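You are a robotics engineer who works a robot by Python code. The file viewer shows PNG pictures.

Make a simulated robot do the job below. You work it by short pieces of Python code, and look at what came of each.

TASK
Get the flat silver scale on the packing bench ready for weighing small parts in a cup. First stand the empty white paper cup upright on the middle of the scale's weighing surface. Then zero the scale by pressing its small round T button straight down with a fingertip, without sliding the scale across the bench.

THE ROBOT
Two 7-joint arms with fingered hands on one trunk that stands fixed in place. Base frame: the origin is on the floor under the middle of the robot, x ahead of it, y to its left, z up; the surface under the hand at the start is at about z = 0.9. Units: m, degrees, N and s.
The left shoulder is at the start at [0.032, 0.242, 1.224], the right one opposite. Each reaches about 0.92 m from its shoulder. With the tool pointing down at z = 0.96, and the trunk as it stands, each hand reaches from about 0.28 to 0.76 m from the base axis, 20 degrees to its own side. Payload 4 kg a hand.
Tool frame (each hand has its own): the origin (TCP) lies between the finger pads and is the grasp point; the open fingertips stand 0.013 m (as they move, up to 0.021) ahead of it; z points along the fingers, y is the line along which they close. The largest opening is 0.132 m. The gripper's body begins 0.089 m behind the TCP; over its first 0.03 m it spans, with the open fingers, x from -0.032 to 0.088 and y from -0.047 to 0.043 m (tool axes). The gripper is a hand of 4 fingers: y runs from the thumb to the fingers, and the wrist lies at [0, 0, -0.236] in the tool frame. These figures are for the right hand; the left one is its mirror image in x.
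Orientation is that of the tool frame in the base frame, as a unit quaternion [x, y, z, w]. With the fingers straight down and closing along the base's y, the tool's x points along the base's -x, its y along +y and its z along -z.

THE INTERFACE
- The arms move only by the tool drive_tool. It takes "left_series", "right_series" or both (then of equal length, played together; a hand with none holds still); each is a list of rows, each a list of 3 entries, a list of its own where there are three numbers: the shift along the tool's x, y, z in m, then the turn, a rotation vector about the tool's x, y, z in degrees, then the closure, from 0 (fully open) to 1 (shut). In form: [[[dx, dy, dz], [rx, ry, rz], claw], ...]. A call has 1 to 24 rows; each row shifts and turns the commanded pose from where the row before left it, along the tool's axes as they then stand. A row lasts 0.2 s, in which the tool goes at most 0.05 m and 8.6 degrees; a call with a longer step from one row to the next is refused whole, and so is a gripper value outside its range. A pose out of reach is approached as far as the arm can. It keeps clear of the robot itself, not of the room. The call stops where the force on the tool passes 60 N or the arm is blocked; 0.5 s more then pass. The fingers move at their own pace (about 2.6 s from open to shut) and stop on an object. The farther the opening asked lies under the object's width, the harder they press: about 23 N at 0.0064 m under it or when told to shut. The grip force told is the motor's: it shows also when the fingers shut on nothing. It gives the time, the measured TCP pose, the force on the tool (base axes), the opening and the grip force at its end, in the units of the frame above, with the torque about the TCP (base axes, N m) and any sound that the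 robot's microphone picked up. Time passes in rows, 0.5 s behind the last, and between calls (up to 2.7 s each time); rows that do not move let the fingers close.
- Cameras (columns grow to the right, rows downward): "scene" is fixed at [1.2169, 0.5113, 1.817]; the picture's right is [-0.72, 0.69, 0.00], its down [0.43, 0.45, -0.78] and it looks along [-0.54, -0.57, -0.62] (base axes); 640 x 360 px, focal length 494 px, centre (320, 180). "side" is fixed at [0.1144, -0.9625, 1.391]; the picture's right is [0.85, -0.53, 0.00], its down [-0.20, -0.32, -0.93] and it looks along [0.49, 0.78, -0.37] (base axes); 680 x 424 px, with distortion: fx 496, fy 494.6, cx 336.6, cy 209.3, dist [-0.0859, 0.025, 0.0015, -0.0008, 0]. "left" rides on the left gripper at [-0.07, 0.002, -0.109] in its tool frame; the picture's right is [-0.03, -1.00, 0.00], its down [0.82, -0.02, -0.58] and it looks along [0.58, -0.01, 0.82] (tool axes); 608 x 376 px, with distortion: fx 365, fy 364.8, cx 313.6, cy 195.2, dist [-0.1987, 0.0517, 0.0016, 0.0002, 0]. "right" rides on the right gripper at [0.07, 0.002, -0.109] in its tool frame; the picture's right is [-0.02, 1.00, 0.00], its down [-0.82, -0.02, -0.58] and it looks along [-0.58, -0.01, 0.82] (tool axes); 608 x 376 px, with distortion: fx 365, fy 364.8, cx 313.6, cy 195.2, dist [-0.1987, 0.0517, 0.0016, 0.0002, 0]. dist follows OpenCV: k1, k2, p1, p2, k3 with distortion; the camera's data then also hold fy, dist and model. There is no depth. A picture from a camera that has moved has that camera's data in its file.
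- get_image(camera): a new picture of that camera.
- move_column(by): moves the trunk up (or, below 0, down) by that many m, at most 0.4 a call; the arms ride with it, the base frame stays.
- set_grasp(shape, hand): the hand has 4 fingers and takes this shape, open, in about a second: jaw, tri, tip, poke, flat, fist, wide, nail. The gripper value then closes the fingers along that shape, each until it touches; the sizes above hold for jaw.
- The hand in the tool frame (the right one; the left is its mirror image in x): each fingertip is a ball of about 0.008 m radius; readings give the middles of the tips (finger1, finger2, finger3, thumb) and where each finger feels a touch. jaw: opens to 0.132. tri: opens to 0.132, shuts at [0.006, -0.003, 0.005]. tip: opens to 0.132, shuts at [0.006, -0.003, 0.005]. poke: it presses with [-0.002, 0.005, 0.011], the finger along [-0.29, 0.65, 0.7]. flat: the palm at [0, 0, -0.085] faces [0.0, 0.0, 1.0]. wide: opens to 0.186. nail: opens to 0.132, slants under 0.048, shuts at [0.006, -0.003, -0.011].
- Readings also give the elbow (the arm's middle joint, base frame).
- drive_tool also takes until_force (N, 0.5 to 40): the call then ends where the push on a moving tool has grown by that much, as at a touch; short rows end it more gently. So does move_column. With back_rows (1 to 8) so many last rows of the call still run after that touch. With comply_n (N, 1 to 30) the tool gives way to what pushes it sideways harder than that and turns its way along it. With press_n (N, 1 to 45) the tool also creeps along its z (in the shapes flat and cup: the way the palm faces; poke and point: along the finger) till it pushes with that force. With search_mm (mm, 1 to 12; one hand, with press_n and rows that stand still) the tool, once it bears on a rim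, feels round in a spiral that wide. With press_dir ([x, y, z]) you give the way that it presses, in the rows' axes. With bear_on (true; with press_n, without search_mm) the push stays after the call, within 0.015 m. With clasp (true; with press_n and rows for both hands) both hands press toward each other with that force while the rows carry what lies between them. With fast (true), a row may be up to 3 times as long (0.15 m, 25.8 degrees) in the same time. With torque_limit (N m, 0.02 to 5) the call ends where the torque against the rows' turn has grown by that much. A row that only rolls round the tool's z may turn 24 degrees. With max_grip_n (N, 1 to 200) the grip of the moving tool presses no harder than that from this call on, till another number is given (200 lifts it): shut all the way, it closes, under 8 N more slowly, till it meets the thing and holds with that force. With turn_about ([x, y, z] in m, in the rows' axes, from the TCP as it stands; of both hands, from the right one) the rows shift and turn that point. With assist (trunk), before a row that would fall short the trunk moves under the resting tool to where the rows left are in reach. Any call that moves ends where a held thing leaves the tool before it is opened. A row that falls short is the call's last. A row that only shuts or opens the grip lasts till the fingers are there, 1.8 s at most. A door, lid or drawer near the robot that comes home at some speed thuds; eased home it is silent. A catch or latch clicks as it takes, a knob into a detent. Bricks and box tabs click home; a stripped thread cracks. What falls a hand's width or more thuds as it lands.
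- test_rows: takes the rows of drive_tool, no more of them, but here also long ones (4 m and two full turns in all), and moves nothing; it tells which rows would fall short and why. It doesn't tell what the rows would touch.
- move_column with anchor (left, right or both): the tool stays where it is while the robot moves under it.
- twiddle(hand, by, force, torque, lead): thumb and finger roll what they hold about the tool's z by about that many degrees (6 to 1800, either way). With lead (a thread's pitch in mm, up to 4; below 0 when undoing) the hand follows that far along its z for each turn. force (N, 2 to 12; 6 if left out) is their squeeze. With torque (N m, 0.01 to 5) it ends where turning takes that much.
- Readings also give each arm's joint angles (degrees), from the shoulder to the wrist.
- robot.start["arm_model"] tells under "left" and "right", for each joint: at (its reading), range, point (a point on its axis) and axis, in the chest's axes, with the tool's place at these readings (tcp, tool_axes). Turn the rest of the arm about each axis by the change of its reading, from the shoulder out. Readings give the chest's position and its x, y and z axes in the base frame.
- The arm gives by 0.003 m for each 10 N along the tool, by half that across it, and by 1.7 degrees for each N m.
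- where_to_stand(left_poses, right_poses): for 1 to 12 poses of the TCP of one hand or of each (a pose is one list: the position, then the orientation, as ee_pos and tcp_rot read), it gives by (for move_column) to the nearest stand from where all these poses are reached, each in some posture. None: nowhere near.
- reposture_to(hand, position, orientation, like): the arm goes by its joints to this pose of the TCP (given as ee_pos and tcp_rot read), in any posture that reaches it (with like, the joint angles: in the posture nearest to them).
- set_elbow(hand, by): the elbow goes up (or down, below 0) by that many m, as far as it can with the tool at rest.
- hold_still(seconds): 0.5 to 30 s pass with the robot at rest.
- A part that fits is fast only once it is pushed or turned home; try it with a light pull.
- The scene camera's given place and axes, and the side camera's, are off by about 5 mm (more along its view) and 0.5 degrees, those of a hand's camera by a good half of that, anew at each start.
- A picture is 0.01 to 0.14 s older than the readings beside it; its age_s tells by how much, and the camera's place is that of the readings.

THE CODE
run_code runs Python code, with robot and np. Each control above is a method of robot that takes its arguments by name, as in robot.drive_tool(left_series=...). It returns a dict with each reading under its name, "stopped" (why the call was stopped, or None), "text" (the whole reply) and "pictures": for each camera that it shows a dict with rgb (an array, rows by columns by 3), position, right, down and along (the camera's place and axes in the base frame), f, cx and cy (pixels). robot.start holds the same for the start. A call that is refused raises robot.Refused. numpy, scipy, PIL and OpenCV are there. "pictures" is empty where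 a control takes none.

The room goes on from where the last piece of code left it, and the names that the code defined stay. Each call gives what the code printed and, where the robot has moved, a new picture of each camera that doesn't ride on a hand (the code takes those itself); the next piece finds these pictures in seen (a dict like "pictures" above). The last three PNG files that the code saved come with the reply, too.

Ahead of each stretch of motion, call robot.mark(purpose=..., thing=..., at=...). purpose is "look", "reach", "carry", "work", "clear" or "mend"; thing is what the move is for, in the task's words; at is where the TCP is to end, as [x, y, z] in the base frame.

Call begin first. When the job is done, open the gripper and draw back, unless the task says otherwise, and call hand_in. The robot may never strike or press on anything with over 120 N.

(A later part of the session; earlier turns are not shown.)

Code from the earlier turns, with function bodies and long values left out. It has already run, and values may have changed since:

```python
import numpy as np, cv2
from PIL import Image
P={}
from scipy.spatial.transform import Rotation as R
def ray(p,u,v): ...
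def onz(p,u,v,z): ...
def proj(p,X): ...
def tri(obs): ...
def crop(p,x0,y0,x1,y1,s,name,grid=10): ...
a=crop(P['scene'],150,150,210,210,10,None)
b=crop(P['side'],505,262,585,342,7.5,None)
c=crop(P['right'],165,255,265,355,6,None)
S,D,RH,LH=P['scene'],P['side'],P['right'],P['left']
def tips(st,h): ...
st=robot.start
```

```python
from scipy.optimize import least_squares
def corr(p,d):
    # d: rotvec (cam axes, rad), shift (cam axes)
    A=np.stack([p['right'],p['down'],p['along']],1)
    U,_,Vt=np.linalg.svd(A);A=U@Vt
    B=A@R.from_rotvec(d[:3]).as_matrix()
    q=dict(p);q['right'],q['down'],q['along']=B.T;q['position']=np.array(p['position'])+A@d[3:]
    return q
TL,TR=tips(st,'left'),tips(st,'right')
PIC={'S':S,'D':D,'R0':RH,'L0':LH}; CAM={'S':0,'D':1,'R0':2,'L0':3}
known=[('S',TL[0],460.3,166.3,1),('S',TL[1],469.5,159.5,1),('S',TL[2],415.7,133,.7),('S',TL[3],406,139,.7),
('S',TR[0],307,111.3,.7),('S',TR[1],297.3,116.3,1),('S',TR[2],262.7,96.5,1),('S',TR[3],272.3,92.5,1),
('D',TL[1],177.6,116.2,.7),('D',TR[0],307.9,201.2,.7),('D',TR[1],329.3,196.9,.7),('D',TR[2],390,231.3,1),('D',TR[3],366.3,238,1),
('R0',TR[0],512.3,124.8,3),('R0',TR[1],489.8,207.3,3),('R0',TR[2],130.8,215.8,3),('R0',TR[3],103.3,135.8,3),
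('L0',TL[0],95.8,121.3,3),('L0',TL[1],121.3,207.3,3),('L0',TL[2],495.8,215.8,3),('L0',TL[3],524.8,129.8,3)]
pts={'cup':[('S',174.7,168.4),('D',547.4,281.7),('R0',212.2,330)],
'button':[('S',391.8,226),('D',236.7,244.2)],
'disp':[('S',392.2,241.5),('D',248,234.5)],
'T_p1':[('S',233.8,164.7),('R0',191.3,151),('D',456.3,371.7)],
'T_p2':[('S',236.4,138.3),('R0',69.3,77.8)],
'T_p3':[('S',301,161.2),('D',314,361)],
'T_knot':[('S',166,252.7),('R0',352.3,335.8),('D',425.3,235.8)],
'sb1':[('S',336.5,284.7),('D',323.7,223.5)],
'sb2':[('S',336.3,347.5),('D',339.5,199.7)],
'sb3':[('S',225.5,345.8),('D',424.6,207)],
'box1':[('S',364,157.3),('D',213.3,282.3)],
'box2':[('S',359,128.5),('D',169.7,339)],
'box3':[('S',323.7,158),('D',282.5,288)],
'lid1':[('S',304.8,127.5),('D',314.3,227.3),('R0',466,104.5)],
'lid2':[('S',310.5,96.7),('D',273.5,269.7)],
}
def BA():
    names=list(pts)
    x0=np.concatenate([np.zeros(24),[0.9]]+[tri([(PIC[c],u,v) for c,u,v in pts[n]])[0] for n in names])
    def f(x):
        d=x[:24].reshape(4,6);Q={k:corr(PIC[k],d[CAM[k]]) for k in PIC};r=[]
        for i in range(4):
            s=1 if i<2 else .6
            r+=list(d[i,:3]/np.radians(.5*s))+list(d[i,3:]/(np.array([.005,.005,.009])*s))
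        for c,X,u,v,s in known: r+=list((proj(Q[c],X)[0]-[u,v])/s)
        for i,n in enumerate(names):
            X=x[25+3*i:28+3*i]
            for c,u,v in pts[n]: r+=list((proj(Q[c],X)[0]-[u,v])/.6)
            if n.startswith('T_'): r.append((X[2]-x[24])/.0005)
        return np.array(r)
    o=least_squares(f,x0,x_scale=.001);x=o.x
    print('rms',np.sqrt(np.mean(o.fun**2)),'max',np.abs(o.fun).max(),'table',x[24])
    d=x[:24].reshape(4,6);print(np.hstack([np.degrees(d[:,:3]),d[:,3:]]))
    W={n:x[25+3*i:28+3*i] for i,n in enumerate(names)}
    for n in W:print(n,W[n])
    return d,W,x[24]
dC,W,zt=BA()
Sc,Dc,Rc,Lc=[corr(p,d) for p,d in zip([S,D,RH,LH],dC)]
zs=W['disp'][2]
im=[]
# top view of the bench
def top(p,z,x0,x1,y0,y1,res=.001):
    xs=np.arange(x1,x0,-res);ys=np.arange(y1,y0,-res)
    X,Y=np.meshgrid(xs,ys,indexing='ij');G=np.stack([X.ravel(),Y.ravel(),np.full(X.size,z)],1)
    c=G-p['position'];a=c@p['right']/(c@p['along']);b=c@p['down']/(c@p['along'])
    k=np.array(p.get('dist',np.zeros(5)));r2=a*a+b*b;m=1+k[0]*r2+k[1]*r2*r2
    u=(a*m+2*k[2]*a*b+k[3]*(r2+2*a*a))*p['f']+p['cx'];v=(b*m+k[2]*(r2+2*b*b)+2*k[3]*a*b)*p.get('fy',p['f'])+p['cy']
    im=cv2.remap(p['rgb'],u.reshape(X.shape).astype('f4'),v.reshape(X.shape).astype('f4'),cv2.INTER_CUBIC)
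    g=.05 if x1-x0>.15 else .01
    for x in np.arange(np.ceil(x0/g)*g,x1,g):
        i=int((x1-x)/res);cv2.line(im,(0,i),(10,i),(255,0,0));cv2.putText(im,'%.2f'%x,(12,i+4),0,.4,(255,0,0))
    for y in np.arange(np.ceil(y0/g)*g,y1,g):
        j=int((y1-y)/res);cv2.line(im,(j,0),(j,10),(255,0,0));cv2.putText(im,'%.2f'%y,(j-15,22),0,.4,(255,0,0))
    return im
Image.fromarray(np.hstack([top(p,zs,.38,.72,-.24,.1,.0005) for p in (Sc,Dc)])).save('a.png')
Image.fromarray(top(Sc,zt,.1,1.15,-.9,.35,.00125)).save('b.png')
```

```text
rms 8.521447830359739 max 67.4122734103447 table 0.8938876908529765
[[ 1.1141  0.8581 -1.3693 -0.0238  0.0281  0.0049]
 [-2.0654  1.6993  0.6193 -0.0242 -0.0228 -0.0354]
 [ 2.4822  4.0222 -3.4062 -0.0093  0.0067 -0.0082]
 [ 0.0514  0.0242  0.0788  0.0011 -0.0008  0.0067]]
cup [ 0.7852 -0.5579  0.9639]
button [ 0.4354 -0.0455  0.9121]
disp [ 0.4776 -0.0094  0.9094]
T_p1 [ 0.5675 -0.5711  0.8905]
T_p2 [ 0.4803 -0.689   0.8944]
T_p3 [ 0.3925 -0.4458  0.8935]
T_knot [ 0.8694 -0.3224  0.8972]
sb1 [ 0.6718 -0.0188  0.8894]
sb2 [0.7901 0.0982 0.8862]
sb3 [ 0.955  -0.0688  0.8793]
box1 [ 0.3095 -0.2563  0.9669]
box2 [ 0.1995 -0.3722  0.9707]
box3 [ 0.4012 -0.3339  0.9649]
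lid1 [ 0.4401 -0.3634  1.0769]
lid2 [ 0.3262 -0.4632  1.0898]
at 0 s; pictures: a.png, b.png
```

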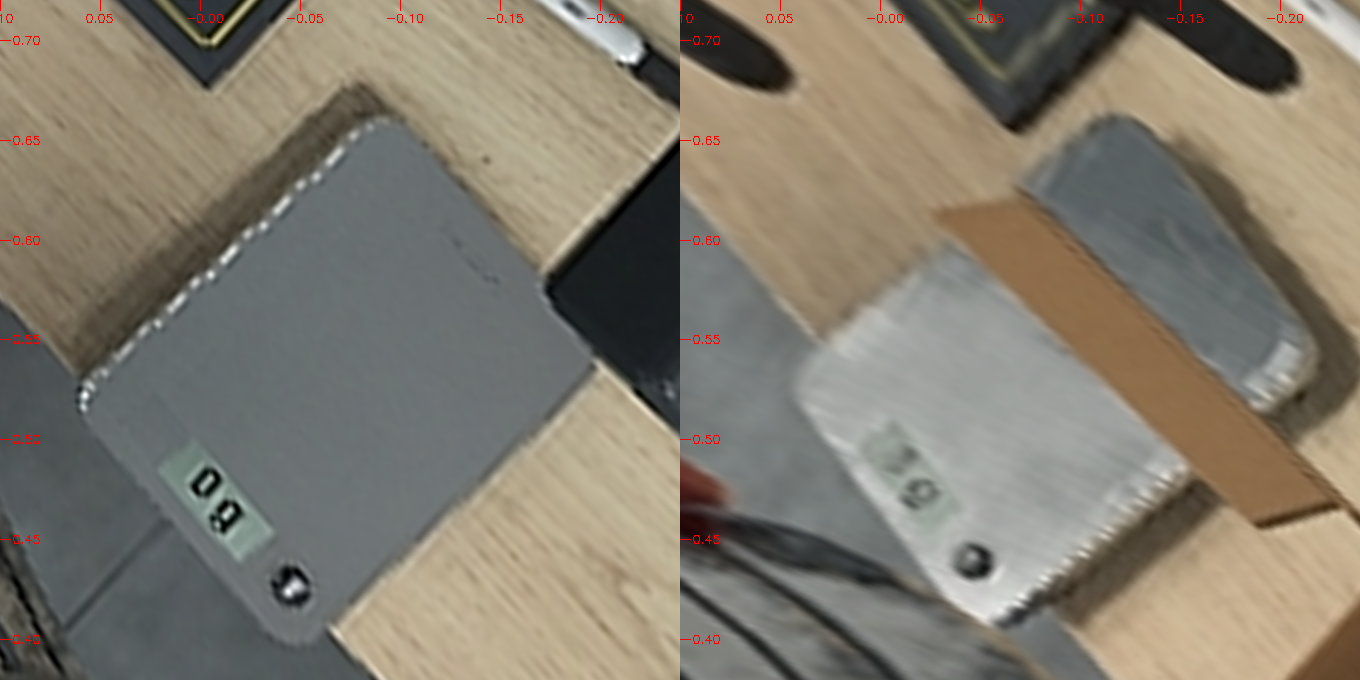

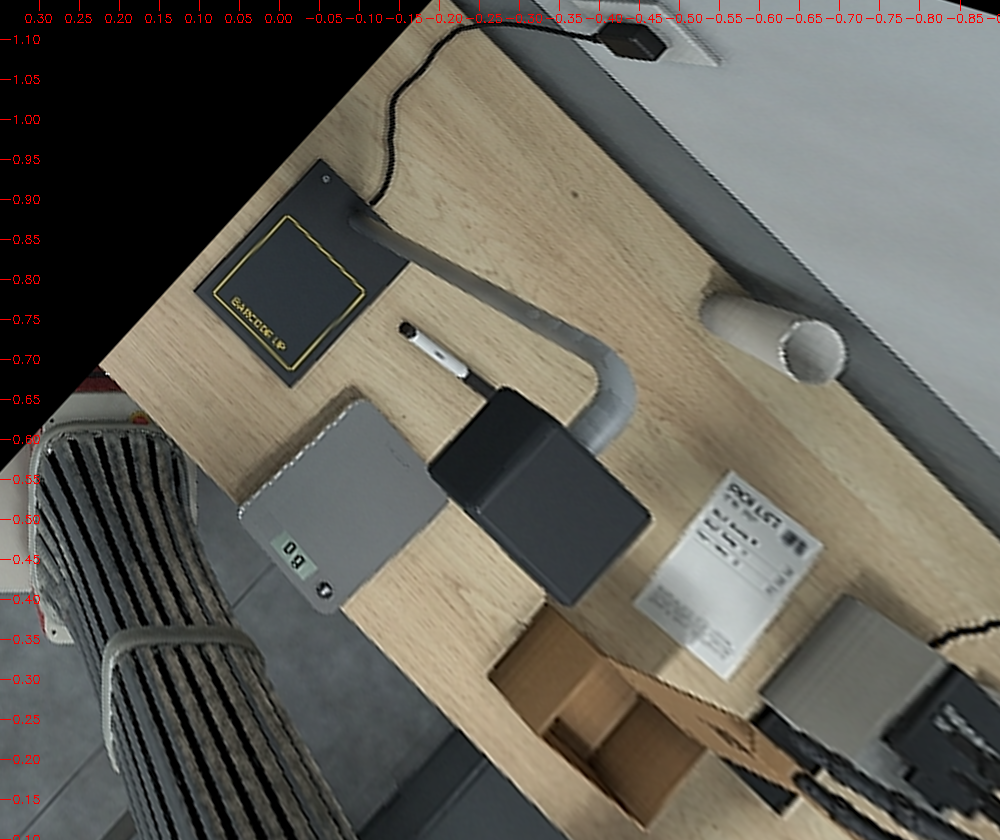

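```python
pts['T_knot']=pts['T_knot'][:2]
dC,W,zt=BA()
Sc,Dc,Rc,Lc=[corr(p,d) for p,d in zip([S,D,RH,LH],dC)]
Q=dict(S=Sc,D=Dc,R0=Rc,L0=Lc)
for n in pts: print(n,[ (c,np.round(proj(Q[c],W[n])[0]-[u,v],1)) for c,u,v in pts[n]])
zs=W['disp'][2]
Image.fromarray(np.hstack([top(p,zs,.38,.72,-.24,.1,.0005) for p in (Sc,Dc)])).save('a.png')
Image.fromarray(top(Sc,zt,.1,1.15,-.9,.35,.00125)).save('b.png')
```

```text
rms 0.28050915722548025 max 1.247559850891253 table 0.9007255563602157
[[ 0.0928 -0.262   0.1388 -0.0019 -0.0008 -0.0024]
 [-0.1714 -0.0788 -0.149   0.      0.0027  0.0002]
 [ 0.0564  0.1277  0.082   0.0023  0.0004  0.0005]
 [ 0.0514  0.0242  0.0788  0.0011 -0.0008  0.0067]]
cup [ 0.7586 -0.5687  0.9895]
button [ 0.4392 -0.0431  0.9197]
disp [ 0.4804 -0.0069  0.918 ]
T_p1 [ 0.5651 -0.5727  0.9007]
T_p2 [ 0.4724 -0.6885  0.9007]
T_p3 [ 0.4026 -0.441   0.9007]
T_knot [ 0.9091 -0.3871  0.9007]
sb1 [ 0.6724 -0.0147  0.9035]
sb2 [0.7909 0.1024 0.9033]
sb3 [ 0.9551 -0.0608  0.9028]
box1 [ 0.3181 -0.256   0.9699]
box2 [ 0.215  -0.3725  0.9702]
box3 [ 0.4067 -0.334   0.9712]
lid1 [ 0.4486 -0.3666  1.0805]
lid2 [ 0.3326 -0.4694  1.0906]
cup [('S', array([-0.2,  0. ])), ('D', array([-0.1, -0.2])), ('R0', array([-0. , -0.2]))]
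button [('S', array([ 0.1, -0. ])), ('D', array([0.1, 0. ]))]
disp [('S', array([ 0.2, -0.1])), ('D', array([0.1, 0.1]))]
T_p1 [('S', array([ 0.2, -0.1])), ('R0', array([-0. ,  0.2])), ('D', array([-0.2,  0.2]))]
T_p2 [('S', array([-0.1, -0. ])), ('R0', array([ 0., -0.]))]
T_p3 [('S', array([0.1, 0. ])), ('D', array([0.1, 0. ]))]
T_knot [('S', array([-0.1, -0.1])), ('R0', array([ 0.1, -0.1]))]
sb1 [('S', array([-0.,  0.])), ('D', array([-0., -0.]))]
sb2 [('S', array([-0.3,  0.1])), ('D', array([-0.3, -0. ]))]
sb3 [('S', array([0.1, 0. ])), ('D', array([ 0.2, -0. ]))]
box1 [('S', array([ 0.1, -0. ])), ('D', array([0., 0.]))]
box2 [('S', array([-0.1,  0. ])), ('D', array([-0., -0.]))]
box3 [('S', array([ 0.1, -0. ])), ('D', array([0.1, 0. ]))]
lid1 [('S', array([-0. , -0.3])), ('D', array([-0. ,  0.3])), ('R0', array([0. , 0.1]))]
lid2 [('S', array([-0.1,  0. ])), ('D', array([-0.1, -0. ]))]
at 0 s; pictures: a.png, b.png
```

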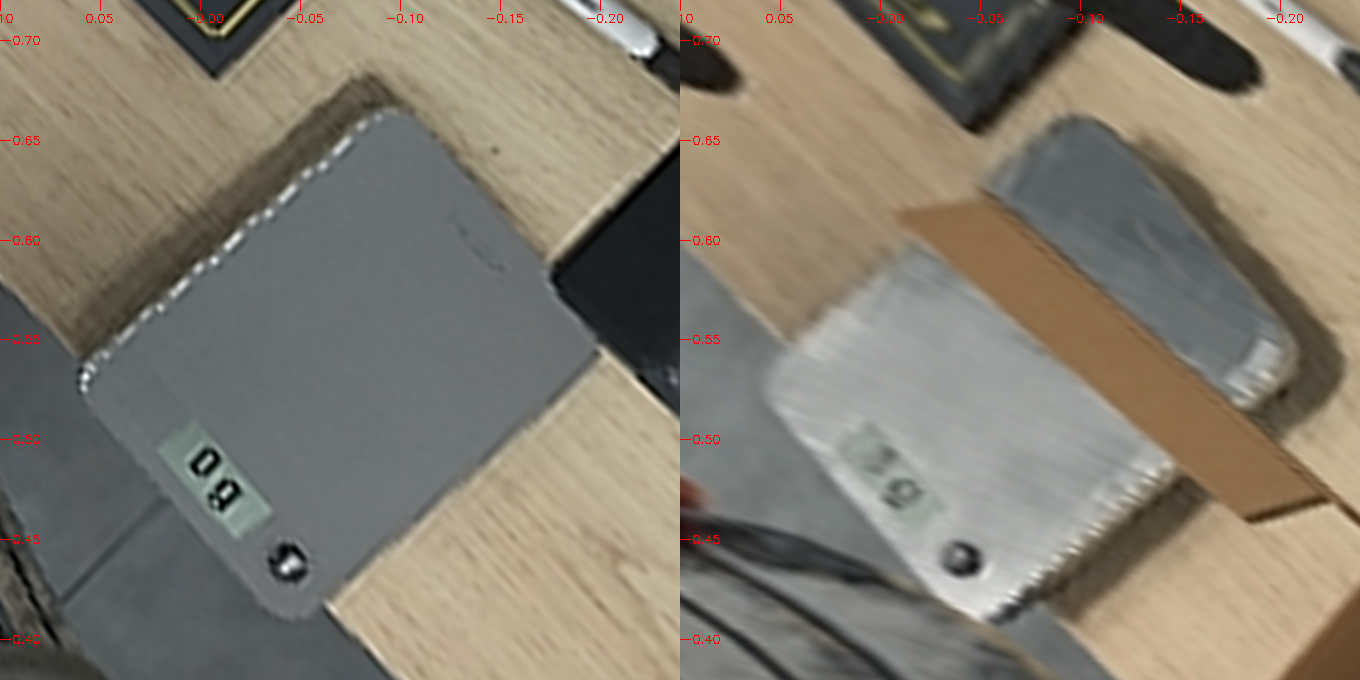

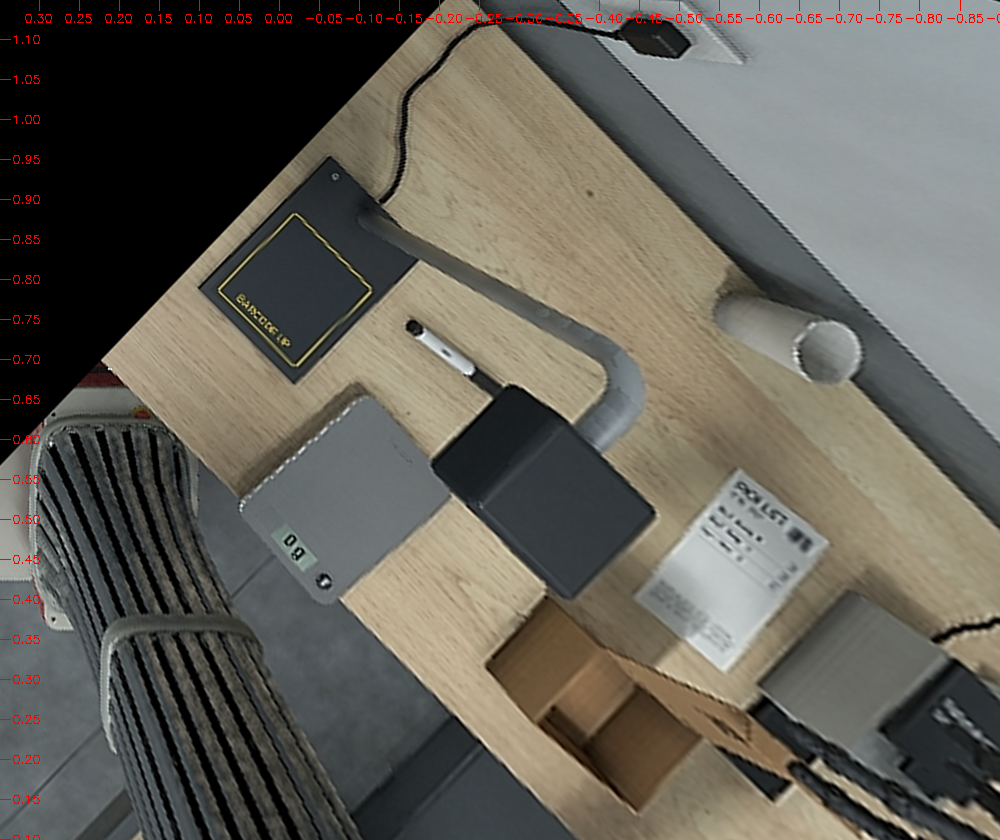

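```python
a=crop(S,40,235,110,320,8,None); b=crop(D,520,110,575,178,10,None)
Image.fromarray(np.hstack([a,b])).save('a.png')
# cup model overlay
cup=W['cup'].copy()
def ring(c,z,r,n=60):
    t=np.linspace(0,2*np.pi,n);return np.stack([c[0]+r*np.cos(t),c[1]+r*np.sin(t),np.full(n,z)],1)
def over(p,box,s,curves):
    im=crop(p,*box,s,None)
    for C in curves:
        q=(proj(p,C)-[box[0],box[1]]+.5)*s
        for x,y in q: cv2.circle(im,(int(x),int(y)),1,(0,255,0),-1)
    return im
cv=[ring(cup,cup[2],.0355),ring(cup,zt,.028)]
Image.fromarray(np.hstack([over(Sc,(150,150,210,210),10,cv),over(Dc,(505,262,585,342),7.5,cv),over(Rc,(165,255,265,355),6,cv)])).save('b.png')
def line(p,a,b,z):
    return onz(p,*a,z)[:2],onz(p,*b,z)[:2]
E=[line(Sc,(323,215.7),(392,219.2),zs),line(Sc,(400.8,226),(402.4,260),zs),line(Sc,(321,262),(393,266.3),zs),line(Sc,(316.5,230),(313,255),zs)]
def inter(l,m):
    A=np.stack([l[1]-l[0],m[0]-m[1]],1);t=np.linalg.solve(A,m[0]-l[0]);return l[0]+t[0]*(l[1]-l[0])
K=np.array([inter(E[i],E[(i+1)%4]) for i in range(4)]);print(K,K.mean(0),[np.linalg.norm(K[i]-K[i-1]) for i in range(4)])
print('front edge',onz(Sc,391.3,217,zt),onz(Sc,398.5,275,zt),onz(Dc,231,258,zt),onz(Dc,266,220,zt))
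print('back edge',onz(Sc,179.5,160,zt),onz(Sc,158.5,208,zt),onz(Dc,545,268,zt),onz(Dc,568,340,zt))
def Rt(tilt,head):
    return R.from_euler('z',head,degrees=True)*R.from_euler('y',-tilt,degrees=True)*R.from_quat([0,1,0,0])
print(Rt(40,0).as_matrix())
def rel(p0,R0,p1,R1,c):
    return [list(map(float,R0.inv().apply(p1-p0))),list(map(float,(R0.inv()*R1).as_rotvec(degrees=True))),float(c)]
p0=np.array(st['right_ee_pos']);R0=R.from_quat(st['right_tcp_rot'])
for tilt in (30,35,40,45):
    for head in (-25,-35):
        g=np.array([cup[0],cup[1],.962])
        r=robot.test_rows(right_series=[rel(p0,R0,g,Rt(tilt,head),0)])
        print(tilt,head,r['text'])
```

```text
[[ 0.4026 -0.044 ]
 [ 0.528   0.0651]
 [ 0.6731 -0.0979]
 [ 0.5487 -0.2068]] [ 0.5381 -0.0709] [np.float64(0.21874827760938084), np.float64(0.16621605395213798), np.float64(0.21830216474614547), np.float64(0.16538954535942746)]
front edge [ 0.3968 -0.0787  0.9007] [0.5421 0.0659 0.9007] [ 0.4174 -0.0618  0.9007] [0.565  0.0847 0.9007]
back edge [ 0.6749 -0.7121  0.9007] [ 0.8374 -0.5528  0.9007] [ 0.9448 -0.4438  0.9007] [ 0.7712 -0.6172  0.9007]
[[-0.766   0.      0.6428]
 [ 0.      1.      0.    ]
 [-0.6428  0.     -0.766 ]]
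30 -25 every row is in reach
right fingertips at the last pose, as now bent (base frame): [[0.778, -0.495, 0.95], [0.807, -0.508, 0.968], [0.744, -0.643, 0.968], [0.716, -0.629, 0.95]]
30 -35 every row is in reach
right fingertips at the last pose, as now bent (base frame): [[0.791, -0.5, 0.95], [0.816, -0.517, 0.968], [0.732, -0.639, 0.968], [0.706, -0.621, 0.95]]
35 -25 every row is in reach
right fingertips at the last pose, as now bent (base frame): [[0.779, -0.496, 0.949], [0.806, -0.508, 0.97], [0.744, -0.642, 0.97], [0.717, -0.63, 0.949]]
35 -35 every row is in reach
right fingertips at the last pose, as now bent (base frame): [[0.792, -0.5, 0.949], [0.816, -0.517, 0.97], [0.731, -0.639, 0.97], [0.707, -0.622, 0.949]]
40 -25 every row is in reach
right fingertips at the last pose, as now bent (base frame): [[0.781, -0.496, 0.948], [0.806, -0.508, 0.972], [0.743, -0.642, 0.971], [0.718, -0.631, 0.948]]
40 -35 every row is in reach
right fingertips at the last pose, as now bent (base frame): [[0.793, -0.501, 0.948], [0.815, -0.517, 0.972], [0.731, -0.638, 0.971], [0.708, -0.622, 0.948]]
45 -25 every row is in reach
right fingertips at the last pose, as now bent (base frame): [[0.782, -0.497, 0.948], [0.805, -0.508, 0.973], [0.743, -0.642, 0.973], [0.72, -0.631, 0.947]]
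45 -35 every row is in reach
right fingertips at the last pose, as now bent (base frame): [[0.794, -0.502, 0.948], [0.815, -0.516, 0.973], [0.73, -0.638, 0.973], [0.709, -0.623, 0.947]]
at 0 s; pictures: scene, side, a.png, b.png
```

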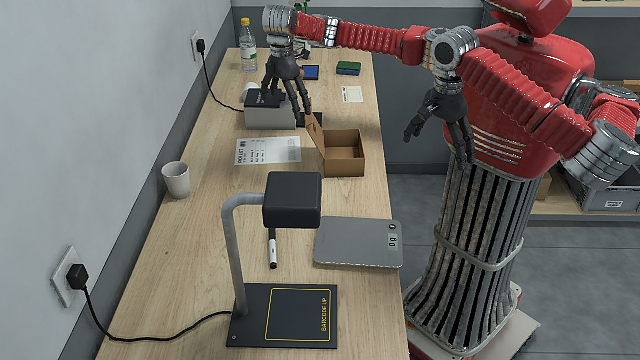

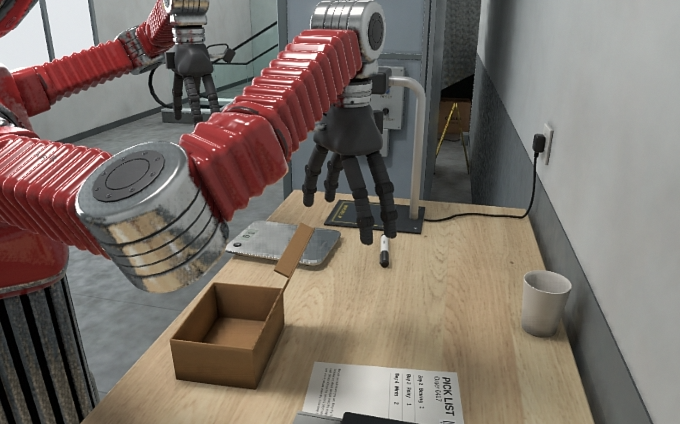

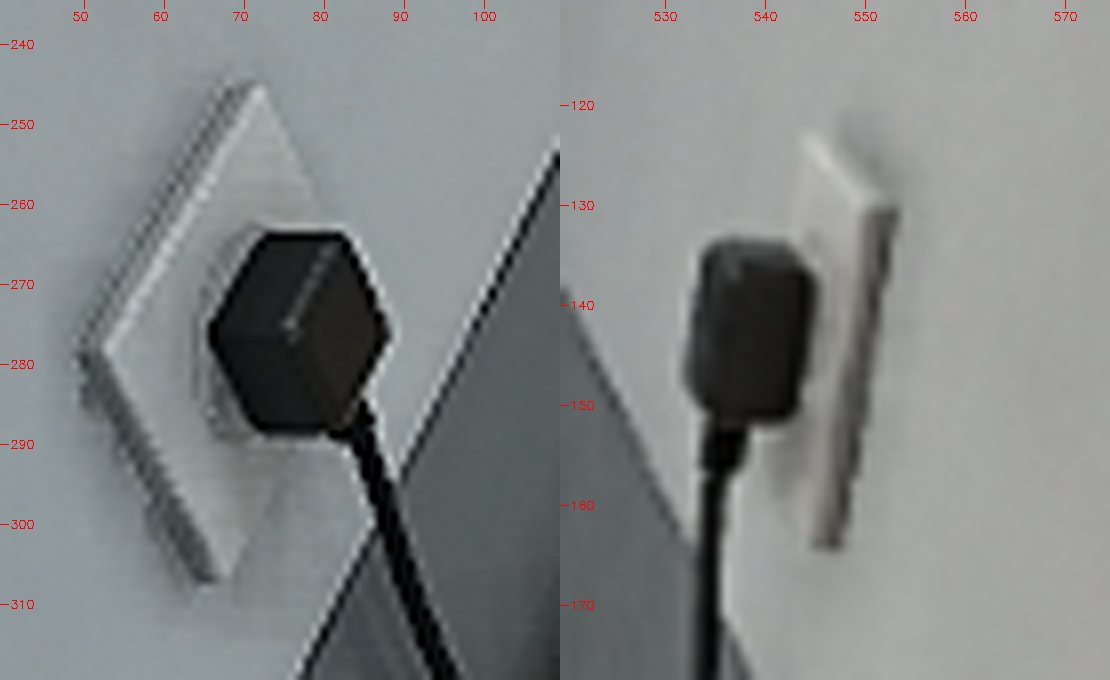

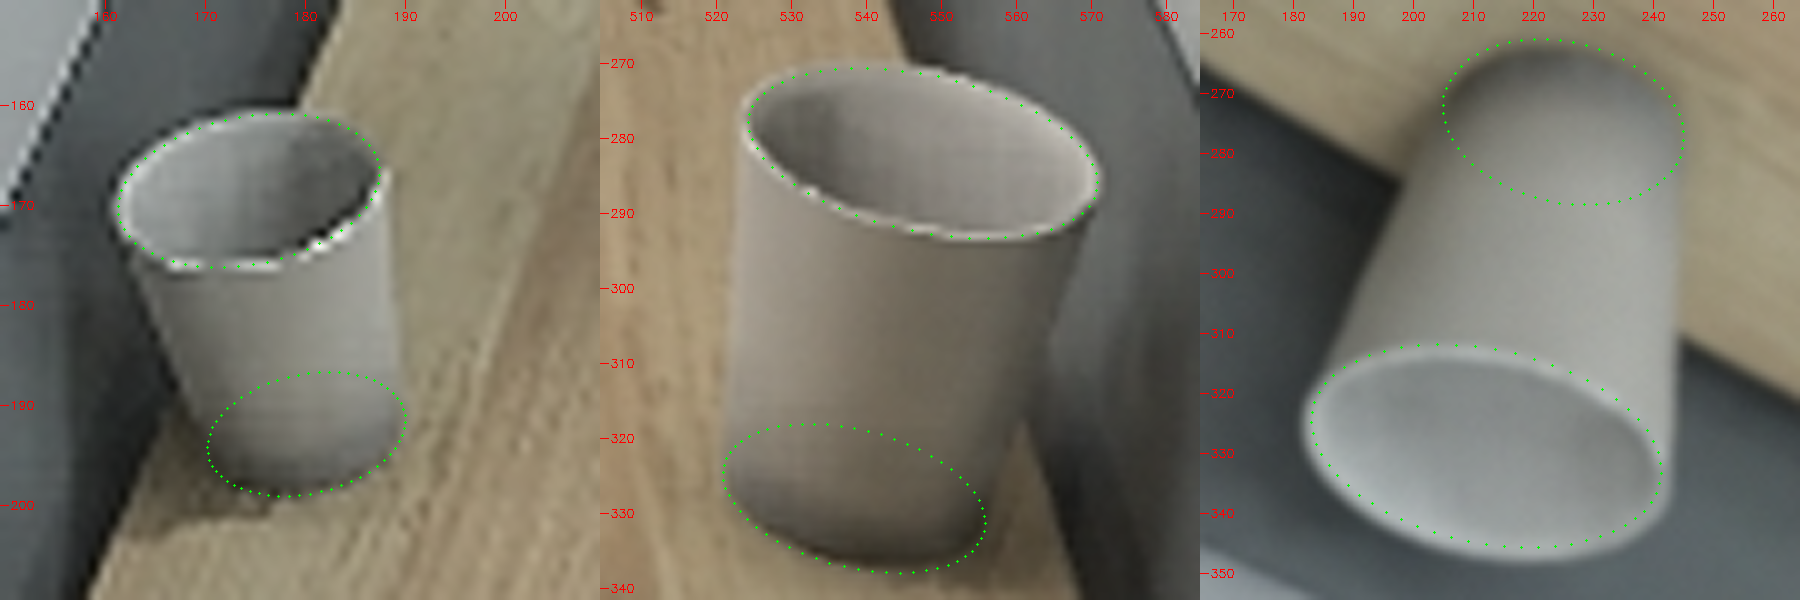

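```python
s1=tri([(Sc,72,245.5),(Dc,549.7,130.5)]);s2=tri([(Sc,53,278),(Dc,544,123)]);print(s1,s2)
n=np.array([.7,-.714]);n/=np.linalg.norm(n)
print('wall from cup',(s1[0][:2]-cup[:2])@n+.009,(s2[0][:2]-cup[:2])@n+.009)
print('scanner head', tri([(Sc,263,198),(Dc,389,81)]), [onz(Sc,*uv,1.24) for uv in [(268,171),(321,172),(318,208),(263,207)]])
AM=robot.start['arm_model']
def FK(h,q,stt):
    m=AM[h];C=np.array(stt['chest axes']).T;c=np.array(stt['chest position'])
    Rm=np.eye(3);t=np.zeros(3);pts_=[]
    for i in range(7):
        p=np.array(m['point'][i]);a=np.array(m['axis'][i]);a=a/np.linalg.norm(a)
        pts_.append(Rm@p+t)
        Ri=R.from_rotvec(a*np.radians(q[i]-m['at'][i])).as_matrix()
        t=Rm@(p-Ri@p)+t;Rm=Rm@Ri
    tcp=Rm@np.array(m['tcp'])+t;ax=Rm@np.array(m['tool_axes']).T
    return C@tcp+c,C@ax,np.array(pts_)@C.T+c
print(FK('right',st['right_joint angles'],st))
def IK(h,p,Rr,q0,stt,elz=None):
    lo,hi=np.array(AM[h]['range']).T
    def f(q):
        a,b,J=FK(h,q,stt)
        r=list((a-p)*1000)+list((R.from_matrix(b)*Rr.inv()).as_rotvec()*300)+list((q-q0)*.01)
        if elz is not None:r.append((J[3,2]-elz)*200)
        return r
    o=least_squares(f,np.clip(q0,lo+.1,hi-.1),bounds=(lo,hi));return o.x,np.linalg.norm(o.fun[:6])
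def segd(a,b,c,d):
    t=np.linspace(0,1,40)[:,None];A=a+t*(b-a);B=c+t*(d-c);return np.linalg.norm(A[:,None]-B[None],axis=2).min()
lidA=np.array([.447,-.366,1.092]);lidB=W['lid2']
def sim(h,poses,q,stt):
    q=np.array(q,float)
    for p,Rr in poses:
        q,e=IK(h,p,Rr,q,stt);J=FK(h,q,stt)[2]
        print(np.round(p,3),np.round(q),'e%.1f'%e,'elb',np.round(J[3],3),'wr',np.round(J[5],3),'lid %.3f'%min(segd(J[3],J[5],lidA,lidB),segd(J[1],J[3],lidA,lidB)))
    return q
from scipy.spatial.transform import Slerp
for tilt,head in [(30,-30),(35,-30),(40,-30)]:
    g=np.array([cup[0],cup[1],.965]);R1=Rt(tilt,head)
    pre=g-R1.apply([0,0,.09])
    sl=Slerp([0,1],R.concatenate([R0,R1]))
    poses=[(p0+(pre-p0)*t,sl(t)) for t in np.linspace(.1,1,10)]+[(pre+(g-pre)*t,R1) for t in (.33,.66,1)]
    print(tilt,head);sim('right',poses,st['right_joint angles'],st)
```

```text
(array([ 1.1089, -0.2931,  1.1389]), [np.float64(0.0009700540935202805), np.float64(0.0009700540935204164)]) (array([ 1.1655, -0.2363,  1.1395]), [np.float64(0.001126528603940695), np.float64(0.0011265286039409002)])
wall from cup 0.05746354511543889 0.05646061838880275
scanner head (array([ 0.8261, -0.0545,  1.2379]), [np.float64(0.001419631481903676), np.float64(0.001419631481903785)]) [array([ 0.7716, -0.1099,  1.24  ]), array([ 0.7001, -0.0367,  1.24  ]), array([0.7756, 0.035 , 1.24  ]), array([ 0.8438, -0.0342,  1.24  ])]
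(array([ 0.4575, -0.4411,  1.1329]), array([[-0.9999, -0.0012,  0.0008],
       [-0.0012,  1.    ,  0.    ],
       [-0.0008,  0.    , -0.9999]]), array([[ 0.0331, -0.1703,  1.2237],
       [ 0.0331, -0.2422,  1.2237],
       [ 0.0714, -0.3412,  1.2213],
       [ 0.187 , -0.562 ,  1.2288],
       [ 0.2836, -0.5417,  1.2746],
       [ 0.4574, -0.441 ,  1.3692],
       [ 0.4573, -0.4411,  1.3142]]))
30 -30
[ 0.483 -0.452  1.122] [ 88.  68. -62.  96. -92. 112. 120.] e0.0 elb [ 0.193 -0.559  1.226] wr [ 0.471 -0.448  1.358] lid 0.192
[ 0.509 -0.462  1.113] [ 88.  66. -63.  93. -96. 108. 120.] e0.0 elb [ 0.2   -0.555  1.223] wr [ 0.486 -0.454  1.348] lid 0.185
[ 0.535 -0.473  1.105] [ 87.  65. -63.  89. -99. 105. 120.] e0.0 elb [ 0.208 -0.551  1.22 ] wr [ 0.501 -0.46   1.338] lid 0.177
[ 0.562 -0.483  1.096] [  87.   63.  -64.   85. -103.  101.  120.] e0.0 elb [ 0.217 -0.546  1.217] wr [ 0.516 -0.465  1.327] lid 0.169
[ 0.588 -0.494  1.087] [  86.   61.  -65.   82. -106.   97.  121.] e0.0 elb [ 0.227 -0.539  1.214] wr [ 0.531 -0.47   1.315] lid 0.160
[ 0.614 -0.504  1.078] [  85.   59.  -65.   77. -110.   93.  122.] e0.0 elb [ 0.238 -0.532  1.211] wr [ 0.547 -0.474  1.303] lid 0.151
[ 0.641 -0.515  1.069] [  85.   57.  -66.   73. -113.   89.  123.] e0.0 elb [ 0.25  -0.523  1.207] wr [ 0.564 -0.478  1.29 ] lid 0.142
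[ 0.667 -0.525  1.061] [  85.   54.  -66.   67. -116.   85.  124.] e0.0 elb [ 0.263 -0.512  1.204] wr [ 0.581 -0.481  1.276] lid 0.132
[ 0.693 -0.536  1.052] [  85.   51.  -67.   61. -119.   80.  125.] e0.0 elb [ 0.277 -0.499  1.201] wr [ 0.599 -0.484  1.262] lid 0.122
[ 0.72  -0.546  1.043] [  85.   47.  -67.   54. -121.   75.  125.] e0.0 elb [ 0.293 -0.482  1.198] wr [ 0.617 -0.487  1.248] lid 0.113
[ 0.733 -0.554  1.017] [  83.   44.  -68.   47. -121.   71.  122.] e0.0 elb [ 0.305 -0.468  1.191] wr [ 0.63  -0.495  1.222] lid 0.103
[ 0.745 -0.561  0.992] [  83.   40.  -68.   38. -121.   67.  118.] e0.0 elb [ 0.32  -0.448  1.185] wr [ 0.643 -0.502  1.196] lid 0.095
[ 0.759 -0.569  0.965] [  84.   32.  -67.   20. -120.   60.  109.] e0.0 elb [ 0.346 -0.406  1.186] wr [ 0.656 -0.51   1.17 ] lid 0.092
35 -30
[ 0.482 -0.452  1.122] [ 88.  68. -62.  96. -92. 111. 120.] e0.0 elb [ 0.191 -0.56   1.226] wr [ 0.469 -0.447  1.358] lid 0.193
[ 0.508 -0.462  1.112] [ 87.  67. -63.  94. -96. 107. 120.] e0.0 elb [ 0.196 -0.557  1.223] wr [ 0.481 -0.452  1.347] lid 0.186
[ 0.534 -0.472  1.103] [  87.   66.  -63.   91. -100.  103.  121.] e0.0 elb [ 0.202 -0.554  1.219] wr [ 0.493 -0.457  1.336] lid 0.178
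[ 0.559 -0.482  1.094] [  86.   65.  -64.   89. -104.   99.  122.] e0.0 elb [ 0.209 -0.55   1.216] wr [ 0.506 -0.461  1.323] lid 0.170
[ 0.585 -0.492  1.085] [  85.   63.  -64.   86. -107.   95.  123.] e0.0 elb [ 0.217 -0.545  1.211] wr [ 0.519 -0.465  1.31 ] lid 0.161
[ 0.611 -0.502  1.076] [  84.   62.  -65.   82. -111.   91.  124.] e0.0 elb [ 0.226 -0.54   1.207] wr [ 0.533 -0.468  1.296] lid 0.151
[ 0.637 -0.512  1.066] [  83.   60.  -66.   79. -114.   86.  126.] e0.0 elb [ 0.236 -0.533  1.202] wr [ 0.548 -0.47   1.281] lid 0.141
[ 0.662 -0.523  1.057] [  82.   57.  -66.   74. -118.   82.  128.] e0.0 elb [ 0.247 -0.524  1.197] wr [ 0.563 -0.472  1.266] lid 0.130
[ 0.688 -0.533  1.048] [  82.   55.  -67.   70. -122.   77.  130.] e0.0 elb [ 0.259 -0.514  1.192] wr [ 0.579 -0.474  1.249] lid 0.119
[ 0.714 -0.543  1.039] [  81.   52.  -67.   64. -125.   72.  132.] e0.0 elb [ 0.273 -0.501  1.187] wr [ 0.597 -0.475  1.232] lid 0.108
[ 0.729 -0.551  1.014] [  80.   49.  -68.   57. -125.   68.  129.] e0.0 elb [ 0.285 -0.489  1.18 ] wr [ 0.611 -0.484  1.208] lid 0.095
[ 0.743 -0.56   0.99 ] [  79.   45.  -68.   49. -125.   64.  126.] e0.0 elb [ 0.299 -0.472  1.173] wr [ 0.626 -0.492  1.184] lid 0.083
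[ 0.759 -0.569  0.965] [  79.   40.  -67.   37. -124.   59.  120.] e0.0 elb [ 0.318 -0.446  1.167] wr [ 0.641 -0.501  1.159] lid 0.076
40 -30
[ 0.482 -0.451  1.121] [ 88.  69. -62.  97. -92. 111. 120.] e0.0 elb [ 0.189 -0.561  1.225] wr [ 0.466 -0.446  1.357] lid 0.193
[ 0.507 -0.461  1.112] [ 87.  68. -63.  95. -96. 107. 121.] e0.0 elb [ 0.192 -0.56   1.222] wr [ 0.476 -0.45   1.346] lid 0.186
[ 0.532 -0.471  1.102] [  86.   67.  -63.   93. -100.  102.  122.] e0.0 elb [ 0.196 -0.557  1.218] wr [ 0.486 -0.454  1.333] lid 0.179
[ 0.557 -0.481  1.092] [  85.   66.  -64.   91. -104.   97.  123.] e0.0 elb [ 0.201 -0.555  1.214] wr [ 0.496 -0.457  1.319] lid 0.170
[ 0.582 -0.491  1.082] [  84.   65.  -64.   89. -108.   93.  125.] e0.0 elb [ 0.207 -0.551  1.209] wr [ 0.507 -0.459  1.304] lid 0.161
[ 0.608 -0.5    1.073] [  82.   64.  -65.   87. -112.   88.  127.] e0.0 elb [ 0.214 -0.547  1.204] wr [ 0.519 -0.461  1.288] lid 0.151
[ 0.633 -0.51   1.063] [  81.   62.  -66.   84. -117.   83.  129.] e0.0 elb [ 0.222 -0.541  1.198] wr [ 0.532 -0.462  1.271] lid 0.140
[ 0.658 -0.52   1.053] [  80.   60.  -66.   80. -121.   79.  132.] e0.0 elb [ 0.232 -0.535  1.192] wr [ 0.546 -0.463  1.254] lid 0.128
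[ 0.683 -0.53   1.044] [  79.   58.  -67.   76. -125.   74.  135.] e0.0 elb [ 0.243 -0.526  1.185] wr [ 0.561 -0.464  1.235] lid 0.115
[ 0.709 -0.54   1.034] [  78.   55.  -67.   72. -130.   69.  138.] e0.0 elb [ 0.255 -0.515  1.178] wr [ 0.577 -0.464  1.215] lid 0.102
[ 0.725 -0.549  1.011] [  77.   52.  -68.   65. -130.   65.  136.] e0.0 elb [ 0.268 -0.503  1.171] wr [ 0.593 -0.473  1.192] lid 0.089
[ 0.742 -0.559  0.988] [  77.   48.  -68.   57. -130.   61.  132.] e0.0 elb [ 0.282 -0.488  1.164] wr [ 0.61  -0.483  1.169] lid 0.076
[ 0.759 -0.569  0.965] [  76.   44.  -68.   46. -129.   56.  128.] e0.0 elb [ 0.3   -0.466  1.157] wr [ 0.627 -0.493  1.146] lid 0.066
at 0 s; pictures: none, as the robot has not moved
```

```python
q0=np.array(st['right_joint angles'])
for tilt,head,elz in [(35,-38,1.30),(35,-38,1.34),(38,-38,1.30),(38,-38,1.34),(42,-38,1.34)]:
    g=np.array([cup[0],cup[1],.966]);R1=Rt(tilt,head)
    pre=g-R1.apply([0,0,.09])
    q1,e=IK('right',pre,R1,q0,st,elz)
    print('==',tilt,head,elz,np.round(q1),e)
    for t in (.25,.5,.75,1):
        a,b,J=FK('right',q0+(q1-q0)*t,st);print(' ',np.round(a,3),np.round(J[3],3),'lid %.3f'%segd(J[3],J[5],lidA,lidB))
    q2=sim('right',[(pre+(g-pre)*t,R1) for t in (.33,.66,1)],q1,st)
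print(robot.test_rows(right_series=[rel(p0,R0,g,Rt(35,-38),0)]).keys())
```

```text
== 35 -38 1.3 [ 113.   45. -130.   62.  -95.   54.  150.] 0.004268129295734711
  [ 0.532 -0.422  1.08 ] [ 0.221 -0.543  1.238] lid 0.176
  [ 0.6   -0.43   1.035] [ 0.251 -0.521  1.253] lid 0.169
  [ 0.661 -0.471  1.015] [ 0.274 -0.498  1.274] lid 0.175
  [ 0.718 -0.537  1.04 ] [ 0.291 -0.474  1.3  ] lid 0.190
[ 0.731 -0.547  1.015] [ 109.   43. -129.   55.  -93.   52.  147.] e0.0 elb [ 0.305 -0.463  1.281] wr [ 0.625 -0.464  1.209] lid 0.173
[ 0.745 -0.558  0.991] [ 103.   40. -127.   47.  -90.   49.  142.] e0.0 elb [ 0.319 -0.449  1.258] wr [ 0.638 -0.474  1.185] lid 0.152
[ 0.759 -0.569  0.966] [  97.   36. -124.   34.  -86.   48.  135.] e0.0 elb [ 0.336 -0.427  1.227] wr [ 0.652 -0.485  1.16 ] lid 0.124
== 35 -38 1.34 [ 120.   39. -147.   62.  -83.   47.  150.] 0.26870046214448995
  [ 0.532 -0.402  1.068] [ 0.228 -0.538  1.241] lid 0.173
  [ 0.596 -0.401  1.014] [ 0.261 -0.511  1.263] lid 0.170
  [ 0.658 -0.45   0.994] [ 0.285 -0.482  1.294] lid 0.174
  [ 0.718 -0.537  1.04 ] [ 0.298 -0.453  1.33 ] lid 0.202
[ 0.731 -0.547  1.015] [ 114.   38. -145.   55.  -81.   45.  146.] e0.0 elb [ 0.312 -0.446  1.306] wr [ 0.625 -0.464  1.209] lid 0.184
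[ 0.745 -0.558  0.991] [ 108.   36. -142.   47.  -78.   44.  141.] e0.0 elb [ 0.326 -0.435  1.277] wr [ 0.638 -0.474  1.185] lid 0.163
[ 0.759 -0.569  0.966] [ 100.   33. -138.   34.  -73.   44.  134.] e0.0 elb [ 0.341 -0.418  1.24 ] wr [ 0.652 -0.485  1.16 ] lid 0.132
== 38 -38 1.3 [ 114.   46. -130.   67. -102.   53.  156.] 0.0040752139402003215
  [ 0.533 -0.425  1.081] [ 0.219 -0.544  1.238] lid 0.177
  [ 0.601 -0.435  1.037] [ 0.247 -0.524  1.254] lid 0.169
  [ 0.661 -0.474  1.017] [ 0.268 -0.503  1.274] lid 0.172
  [ 0.715 -0.535  1.037] [ 0.284 -0.482  1.3  ] lid 0.184
[ 0.729 -0.546  1.014] [ 109.   44. -130.   60. -100.   50.  153.] e0.0 elb [ 0.298 -0.471  1.282] wr [ 0.615 -0.456  1.2  ] lid 0.168
[ 0.744 -0.557  0.99 ] [ 104.   41. -128.   52.  -97.   47.  149.] e0.0 elb [ 0.313 -0.458  1.261] wr [ 0.629 -0.467  1.176] lid 0.150
[ 0.759 -0.569  0.966] [  98.   38. -125.   41.  -93.   45.  142.] e0.0 elb [ 0.329 -0.438  1.233] wr [ 0.644 -0.479  1.152] lid 0.126
== 38 -38 1.34 [ 121.   41. -147.   67.  -91.   45.  157.] 0.20221878056123174
  [ 0.534 -0.406  1.07 ] [ 0.226 -0.539  1.242] lid 0.174
  [ 0.599 -0.407  1.017] [ 0.258 -0.514  1.265] lid 0.171
  [ 0.66  -0.453  0.998] [ 0.28  -0.487  1.295] lid 0.169
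  [ 0.715 -0.535  1.037] [ 0.291 -0.461  1.332] lid 0.193
[ 0.729 -0.546  1.014] [ 115.   39. -145.   60.  -89.   43.  154.] e0.0 elb [ 0.306 -0.453  1.309] wr [ 0.615 -0.456  1.2  ] lid 0.179
[ 0.744 -0.557  0.99 ] [ 109.   38. -143.   52.  -86.   42.  149.] e0.0 elb [ 0.32  -0.443  1.282] wr [ 0.629 -0.467  1.176] lid 0.161
[ 0.759 -0.569  0.966] [ 102.   35. -139.   41.  -81.   41.  142.] e0.0 elb [ 0.335 -0.428  1.248] wr [ 0.644 -0.479  1.152] lid 0.135
== 42 -38 1.34 [ 121.   42. -147.   72. -102.   45.  167.] 0.19322498570216182
  [ 0.536 -0.412  1.071] [ 0.224 -0.541  1.242] lid 0.175
  [ 0.603 -0.416  1.021] [ 0.254 -0.517  1.265] lid 0.170
  [ 0.661 -0.459  1.002] [ 0.274 -0.493  1.295] lid 0.161
  [ 0.711 -0.532  1.033] [ 0.284 -0.468  1.332] lid 0.178
[ 0.727 -0.544  1.011] [ 116.   41. -146.   65. -100.   42.  164.] e0.0 elb [ 0.299 -0.46   1.311] wr [ 0.602 -0.446  1.186] lid 0.168
[ 0.742 -0.556  0.989] [ 110.   39. -144.   57.  -96.   39.  160.] e0.0 elb [ 0.314 -0.45   1.286] wr [ 0.618 -0.459  1.164] lid 0.155
[ 0.759 -0.569  0.966] [ 103.   37. -140.   47.  -91.   37.  152.] e0.0 elb [ 0.328 -0.437  1.255] wr [ 0.634 -0.471  1.142] lid 0.135
dict_keys(['stopped', 'text', 'every row is in reach', 'right fingertips at the last pose, as now bent (base frame)', 'pictures'])
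at 0 s; pictures: scene, side
```

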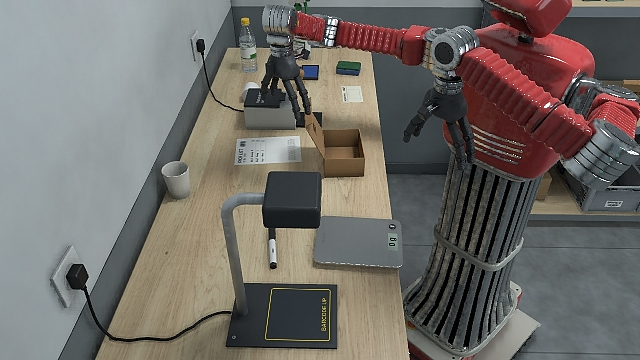

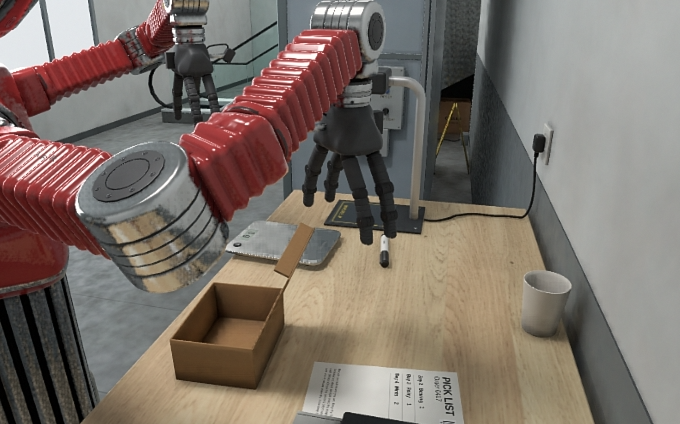

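```python
TILT=38
g=np.array([cup[0],cup[1],.962]);R1=Rt(TILT,-38)
pre=g-R1.apply([0,0,.10])
q1,e=IK('right',pre,R1,q0,st,1.30)
lid=[W['lid1'],np.array([.4356,-.353,1.091]),W['lid2'],np.array([.3456,-.483,1.081])]
md=1
for t in np.linspace(0,1,41):
    a,b,J=FK('right',q0+(q1-q0)*t,st)
    T=a+np.vstack([st['right_fingertips'],[[.088,.04,-.089],[.088,-.04,-.089]]])@b.T
    md=min(md,min(segd(x,x,lid[i],lid[i-1]) for x in T for i in range(4)))
print('least hand-lid distance',md,np.round(q1))
assert md>.025
robot.mark(purpose='reach',thing='white paper cup',at=g.tolist())
r=robot.reposture_to(hand='right',position=pre.tolist(),orientation=R1.as_quat().tolist(),like=q1.tolist())
print(r['text'])
r1=robot.get_image(camera='right');p=corr(r1['pictures']['right'],dC[2])
cv=[ring(cup,cup[2],.0365),ring(cup,zt,.027)]
Image.fromarray(over(p,(0,0,608,376),2,cv)).save('a.png')
```

```text
least hand-lid distance 0.03559888194045206 [ 114.   47. -129.   69. -104.   55.  157.]
time: 3.6
left_ee_pos: [0.3978, 0.0251, 1.1834]
left_tcp_rot: [0.001, 1.0, 0.0, -0.001]
left_contact_force: [0.1, 0.4, 0.6]
left_torque: [-0.01, -0.01, 0.0]
left_grip_width: 0.132
left_gripper_force: 0.1
left_shape: jaw
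left_fingertips: [[-0.0184, 0.0739, 0.0042], [0.0173, 0.0739, 0.005], [0.0183, -0.074, 0.0051], [-0.0183, -0.0736, 0.0043]]
left_joint angles: [105.1, 19.2, -71.1, 103.8, -72.2, 108.9, -0.4]
left_elbow: [0.3644, 0.3312, 1.3071]
right_ee_pos: [0.7095, -0.5322, 1.0396]
right_tcp_rot: [0.306, 0.895, -0.106, 0.306]
right_contact_force: [0.1, 0.5, 0.1]
right_torque: [0.02, 0.0, -0.01]
right_grip_width: 0.1319
right_gripper_force: 0.1
right_shape: jaw
right_fingertips: [[0.0177, 0.0743, 0.0053], [-0.0181, 0.0742, 0.0049], [-0.0182, -0.0746, 0.0048], [0.0178, -0.0743, 0.0052]]
right_joint angles: [112.3, 48.7, -124.3, 68.8, -105.9, 57.1, 156.1]
right_elbow: [0.2741, -0.4909, 1.293]
trunk travel left (down, up): [-0.45, 0.305]
chest position: [0.0141, -0.0, 1.223]
chest axes: [[0.9988, 0.0002, -0.0482], [-0.0002, 1.0, 0.0001], [0.0482, -0.0001, 0.9988]]
at 4 s; pictures: scene, side, a.png
```

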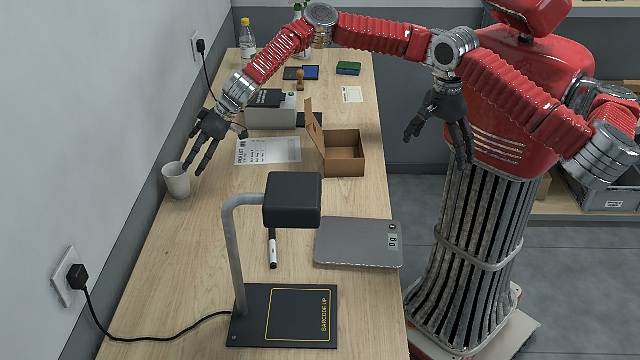

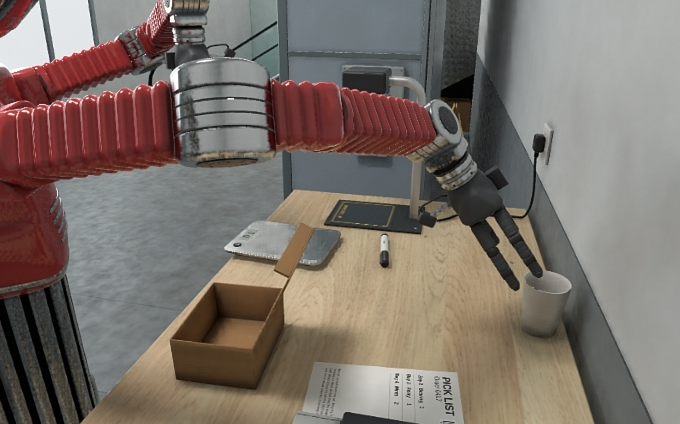

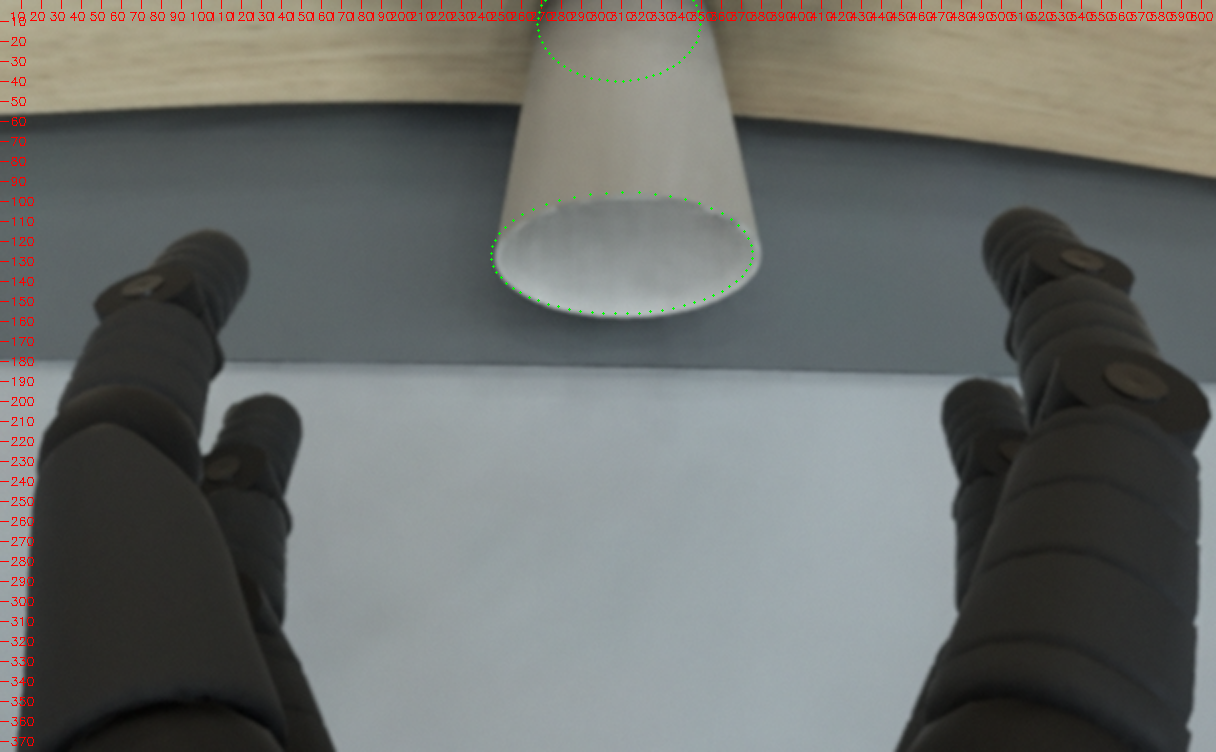

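```python
def rows_from(p,Rr,poses):
    out=[]
    for p1,Ra,c in poses:
        out.append(rel(p,Rr,np.array(p1),Ra,c));p,Rr=np.array(p1),Ra
    return out
def show(r,h):
    for k in r:
        if k.startswith(h+'_') or k in('stopped','time','chest position') or (k not in st and k!='pictures'): print(k,':',r[k])
def pose(r,h): return np.array(r[h+'_ee_pos']),R.from_quat(r[h+'_tcp_rot'])
off=R1.apply([0,.0012,0]);cup[:2]+=off[:2];g=np.array([cup[0],cup[1],.962])
mid=g-R1.apply([0,0,.045])
poses=[(pre+(mid-pre)*t,R1,c) for t,c in [(.3,.06),(.65,.12),(1,.16)]]
r=robot.drive_tool(right_series=rows_from(pre,R1,poses))
show(r,'right')
J=FK('right',r['right_joint angles'],r)[2];print('lid',segd(J[3],J[5],lidA,lidB))
sim('right',[(g,R1)],r['right_joint angles'],r)
```

```text
stopped : None
time : 4.7
right_ee_pos : [0.7383, -0.5502, 0.9967]
right_tcp_rot : [0.306, 0.896, -0.106, 0.305]
right_contact_force : [0.1, 0.7, 0.4]
right_torque : [0.02, 0.01, 0.0]
right_grip_width : 0.1163
right_gripper_force : 10.4
right_shape : jaw
right_fingertips : [[0.0172, 0.0652, 0.0051], [-0.018, 0.0651, 0.0055], [-0.018, -0.0647, 0.0054], [0.0181, -0.0653, 0.0046]]
right_joint angles : [103.4, 44.2, -120.4, 55.3, -103.3, 52.0, 149.6]
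right_elbow : [0.3024, -0.4695, 1.2575]
right joints allow a turn about the tool's z of : [20.0, -320.0]
chest position : [0.0146, -0.0002, 1.2204]
lid 0.15007290732003223
[ 0.759 -0.568  0.962] [  96.   39. -118.   41.  -99.   47.  142.] e0.0 elb [ 0.327 -0.442  1.221] wr [ 0.645 -0.478  1.148] lid 0.117
at 5 s; pictures: scene, side
```

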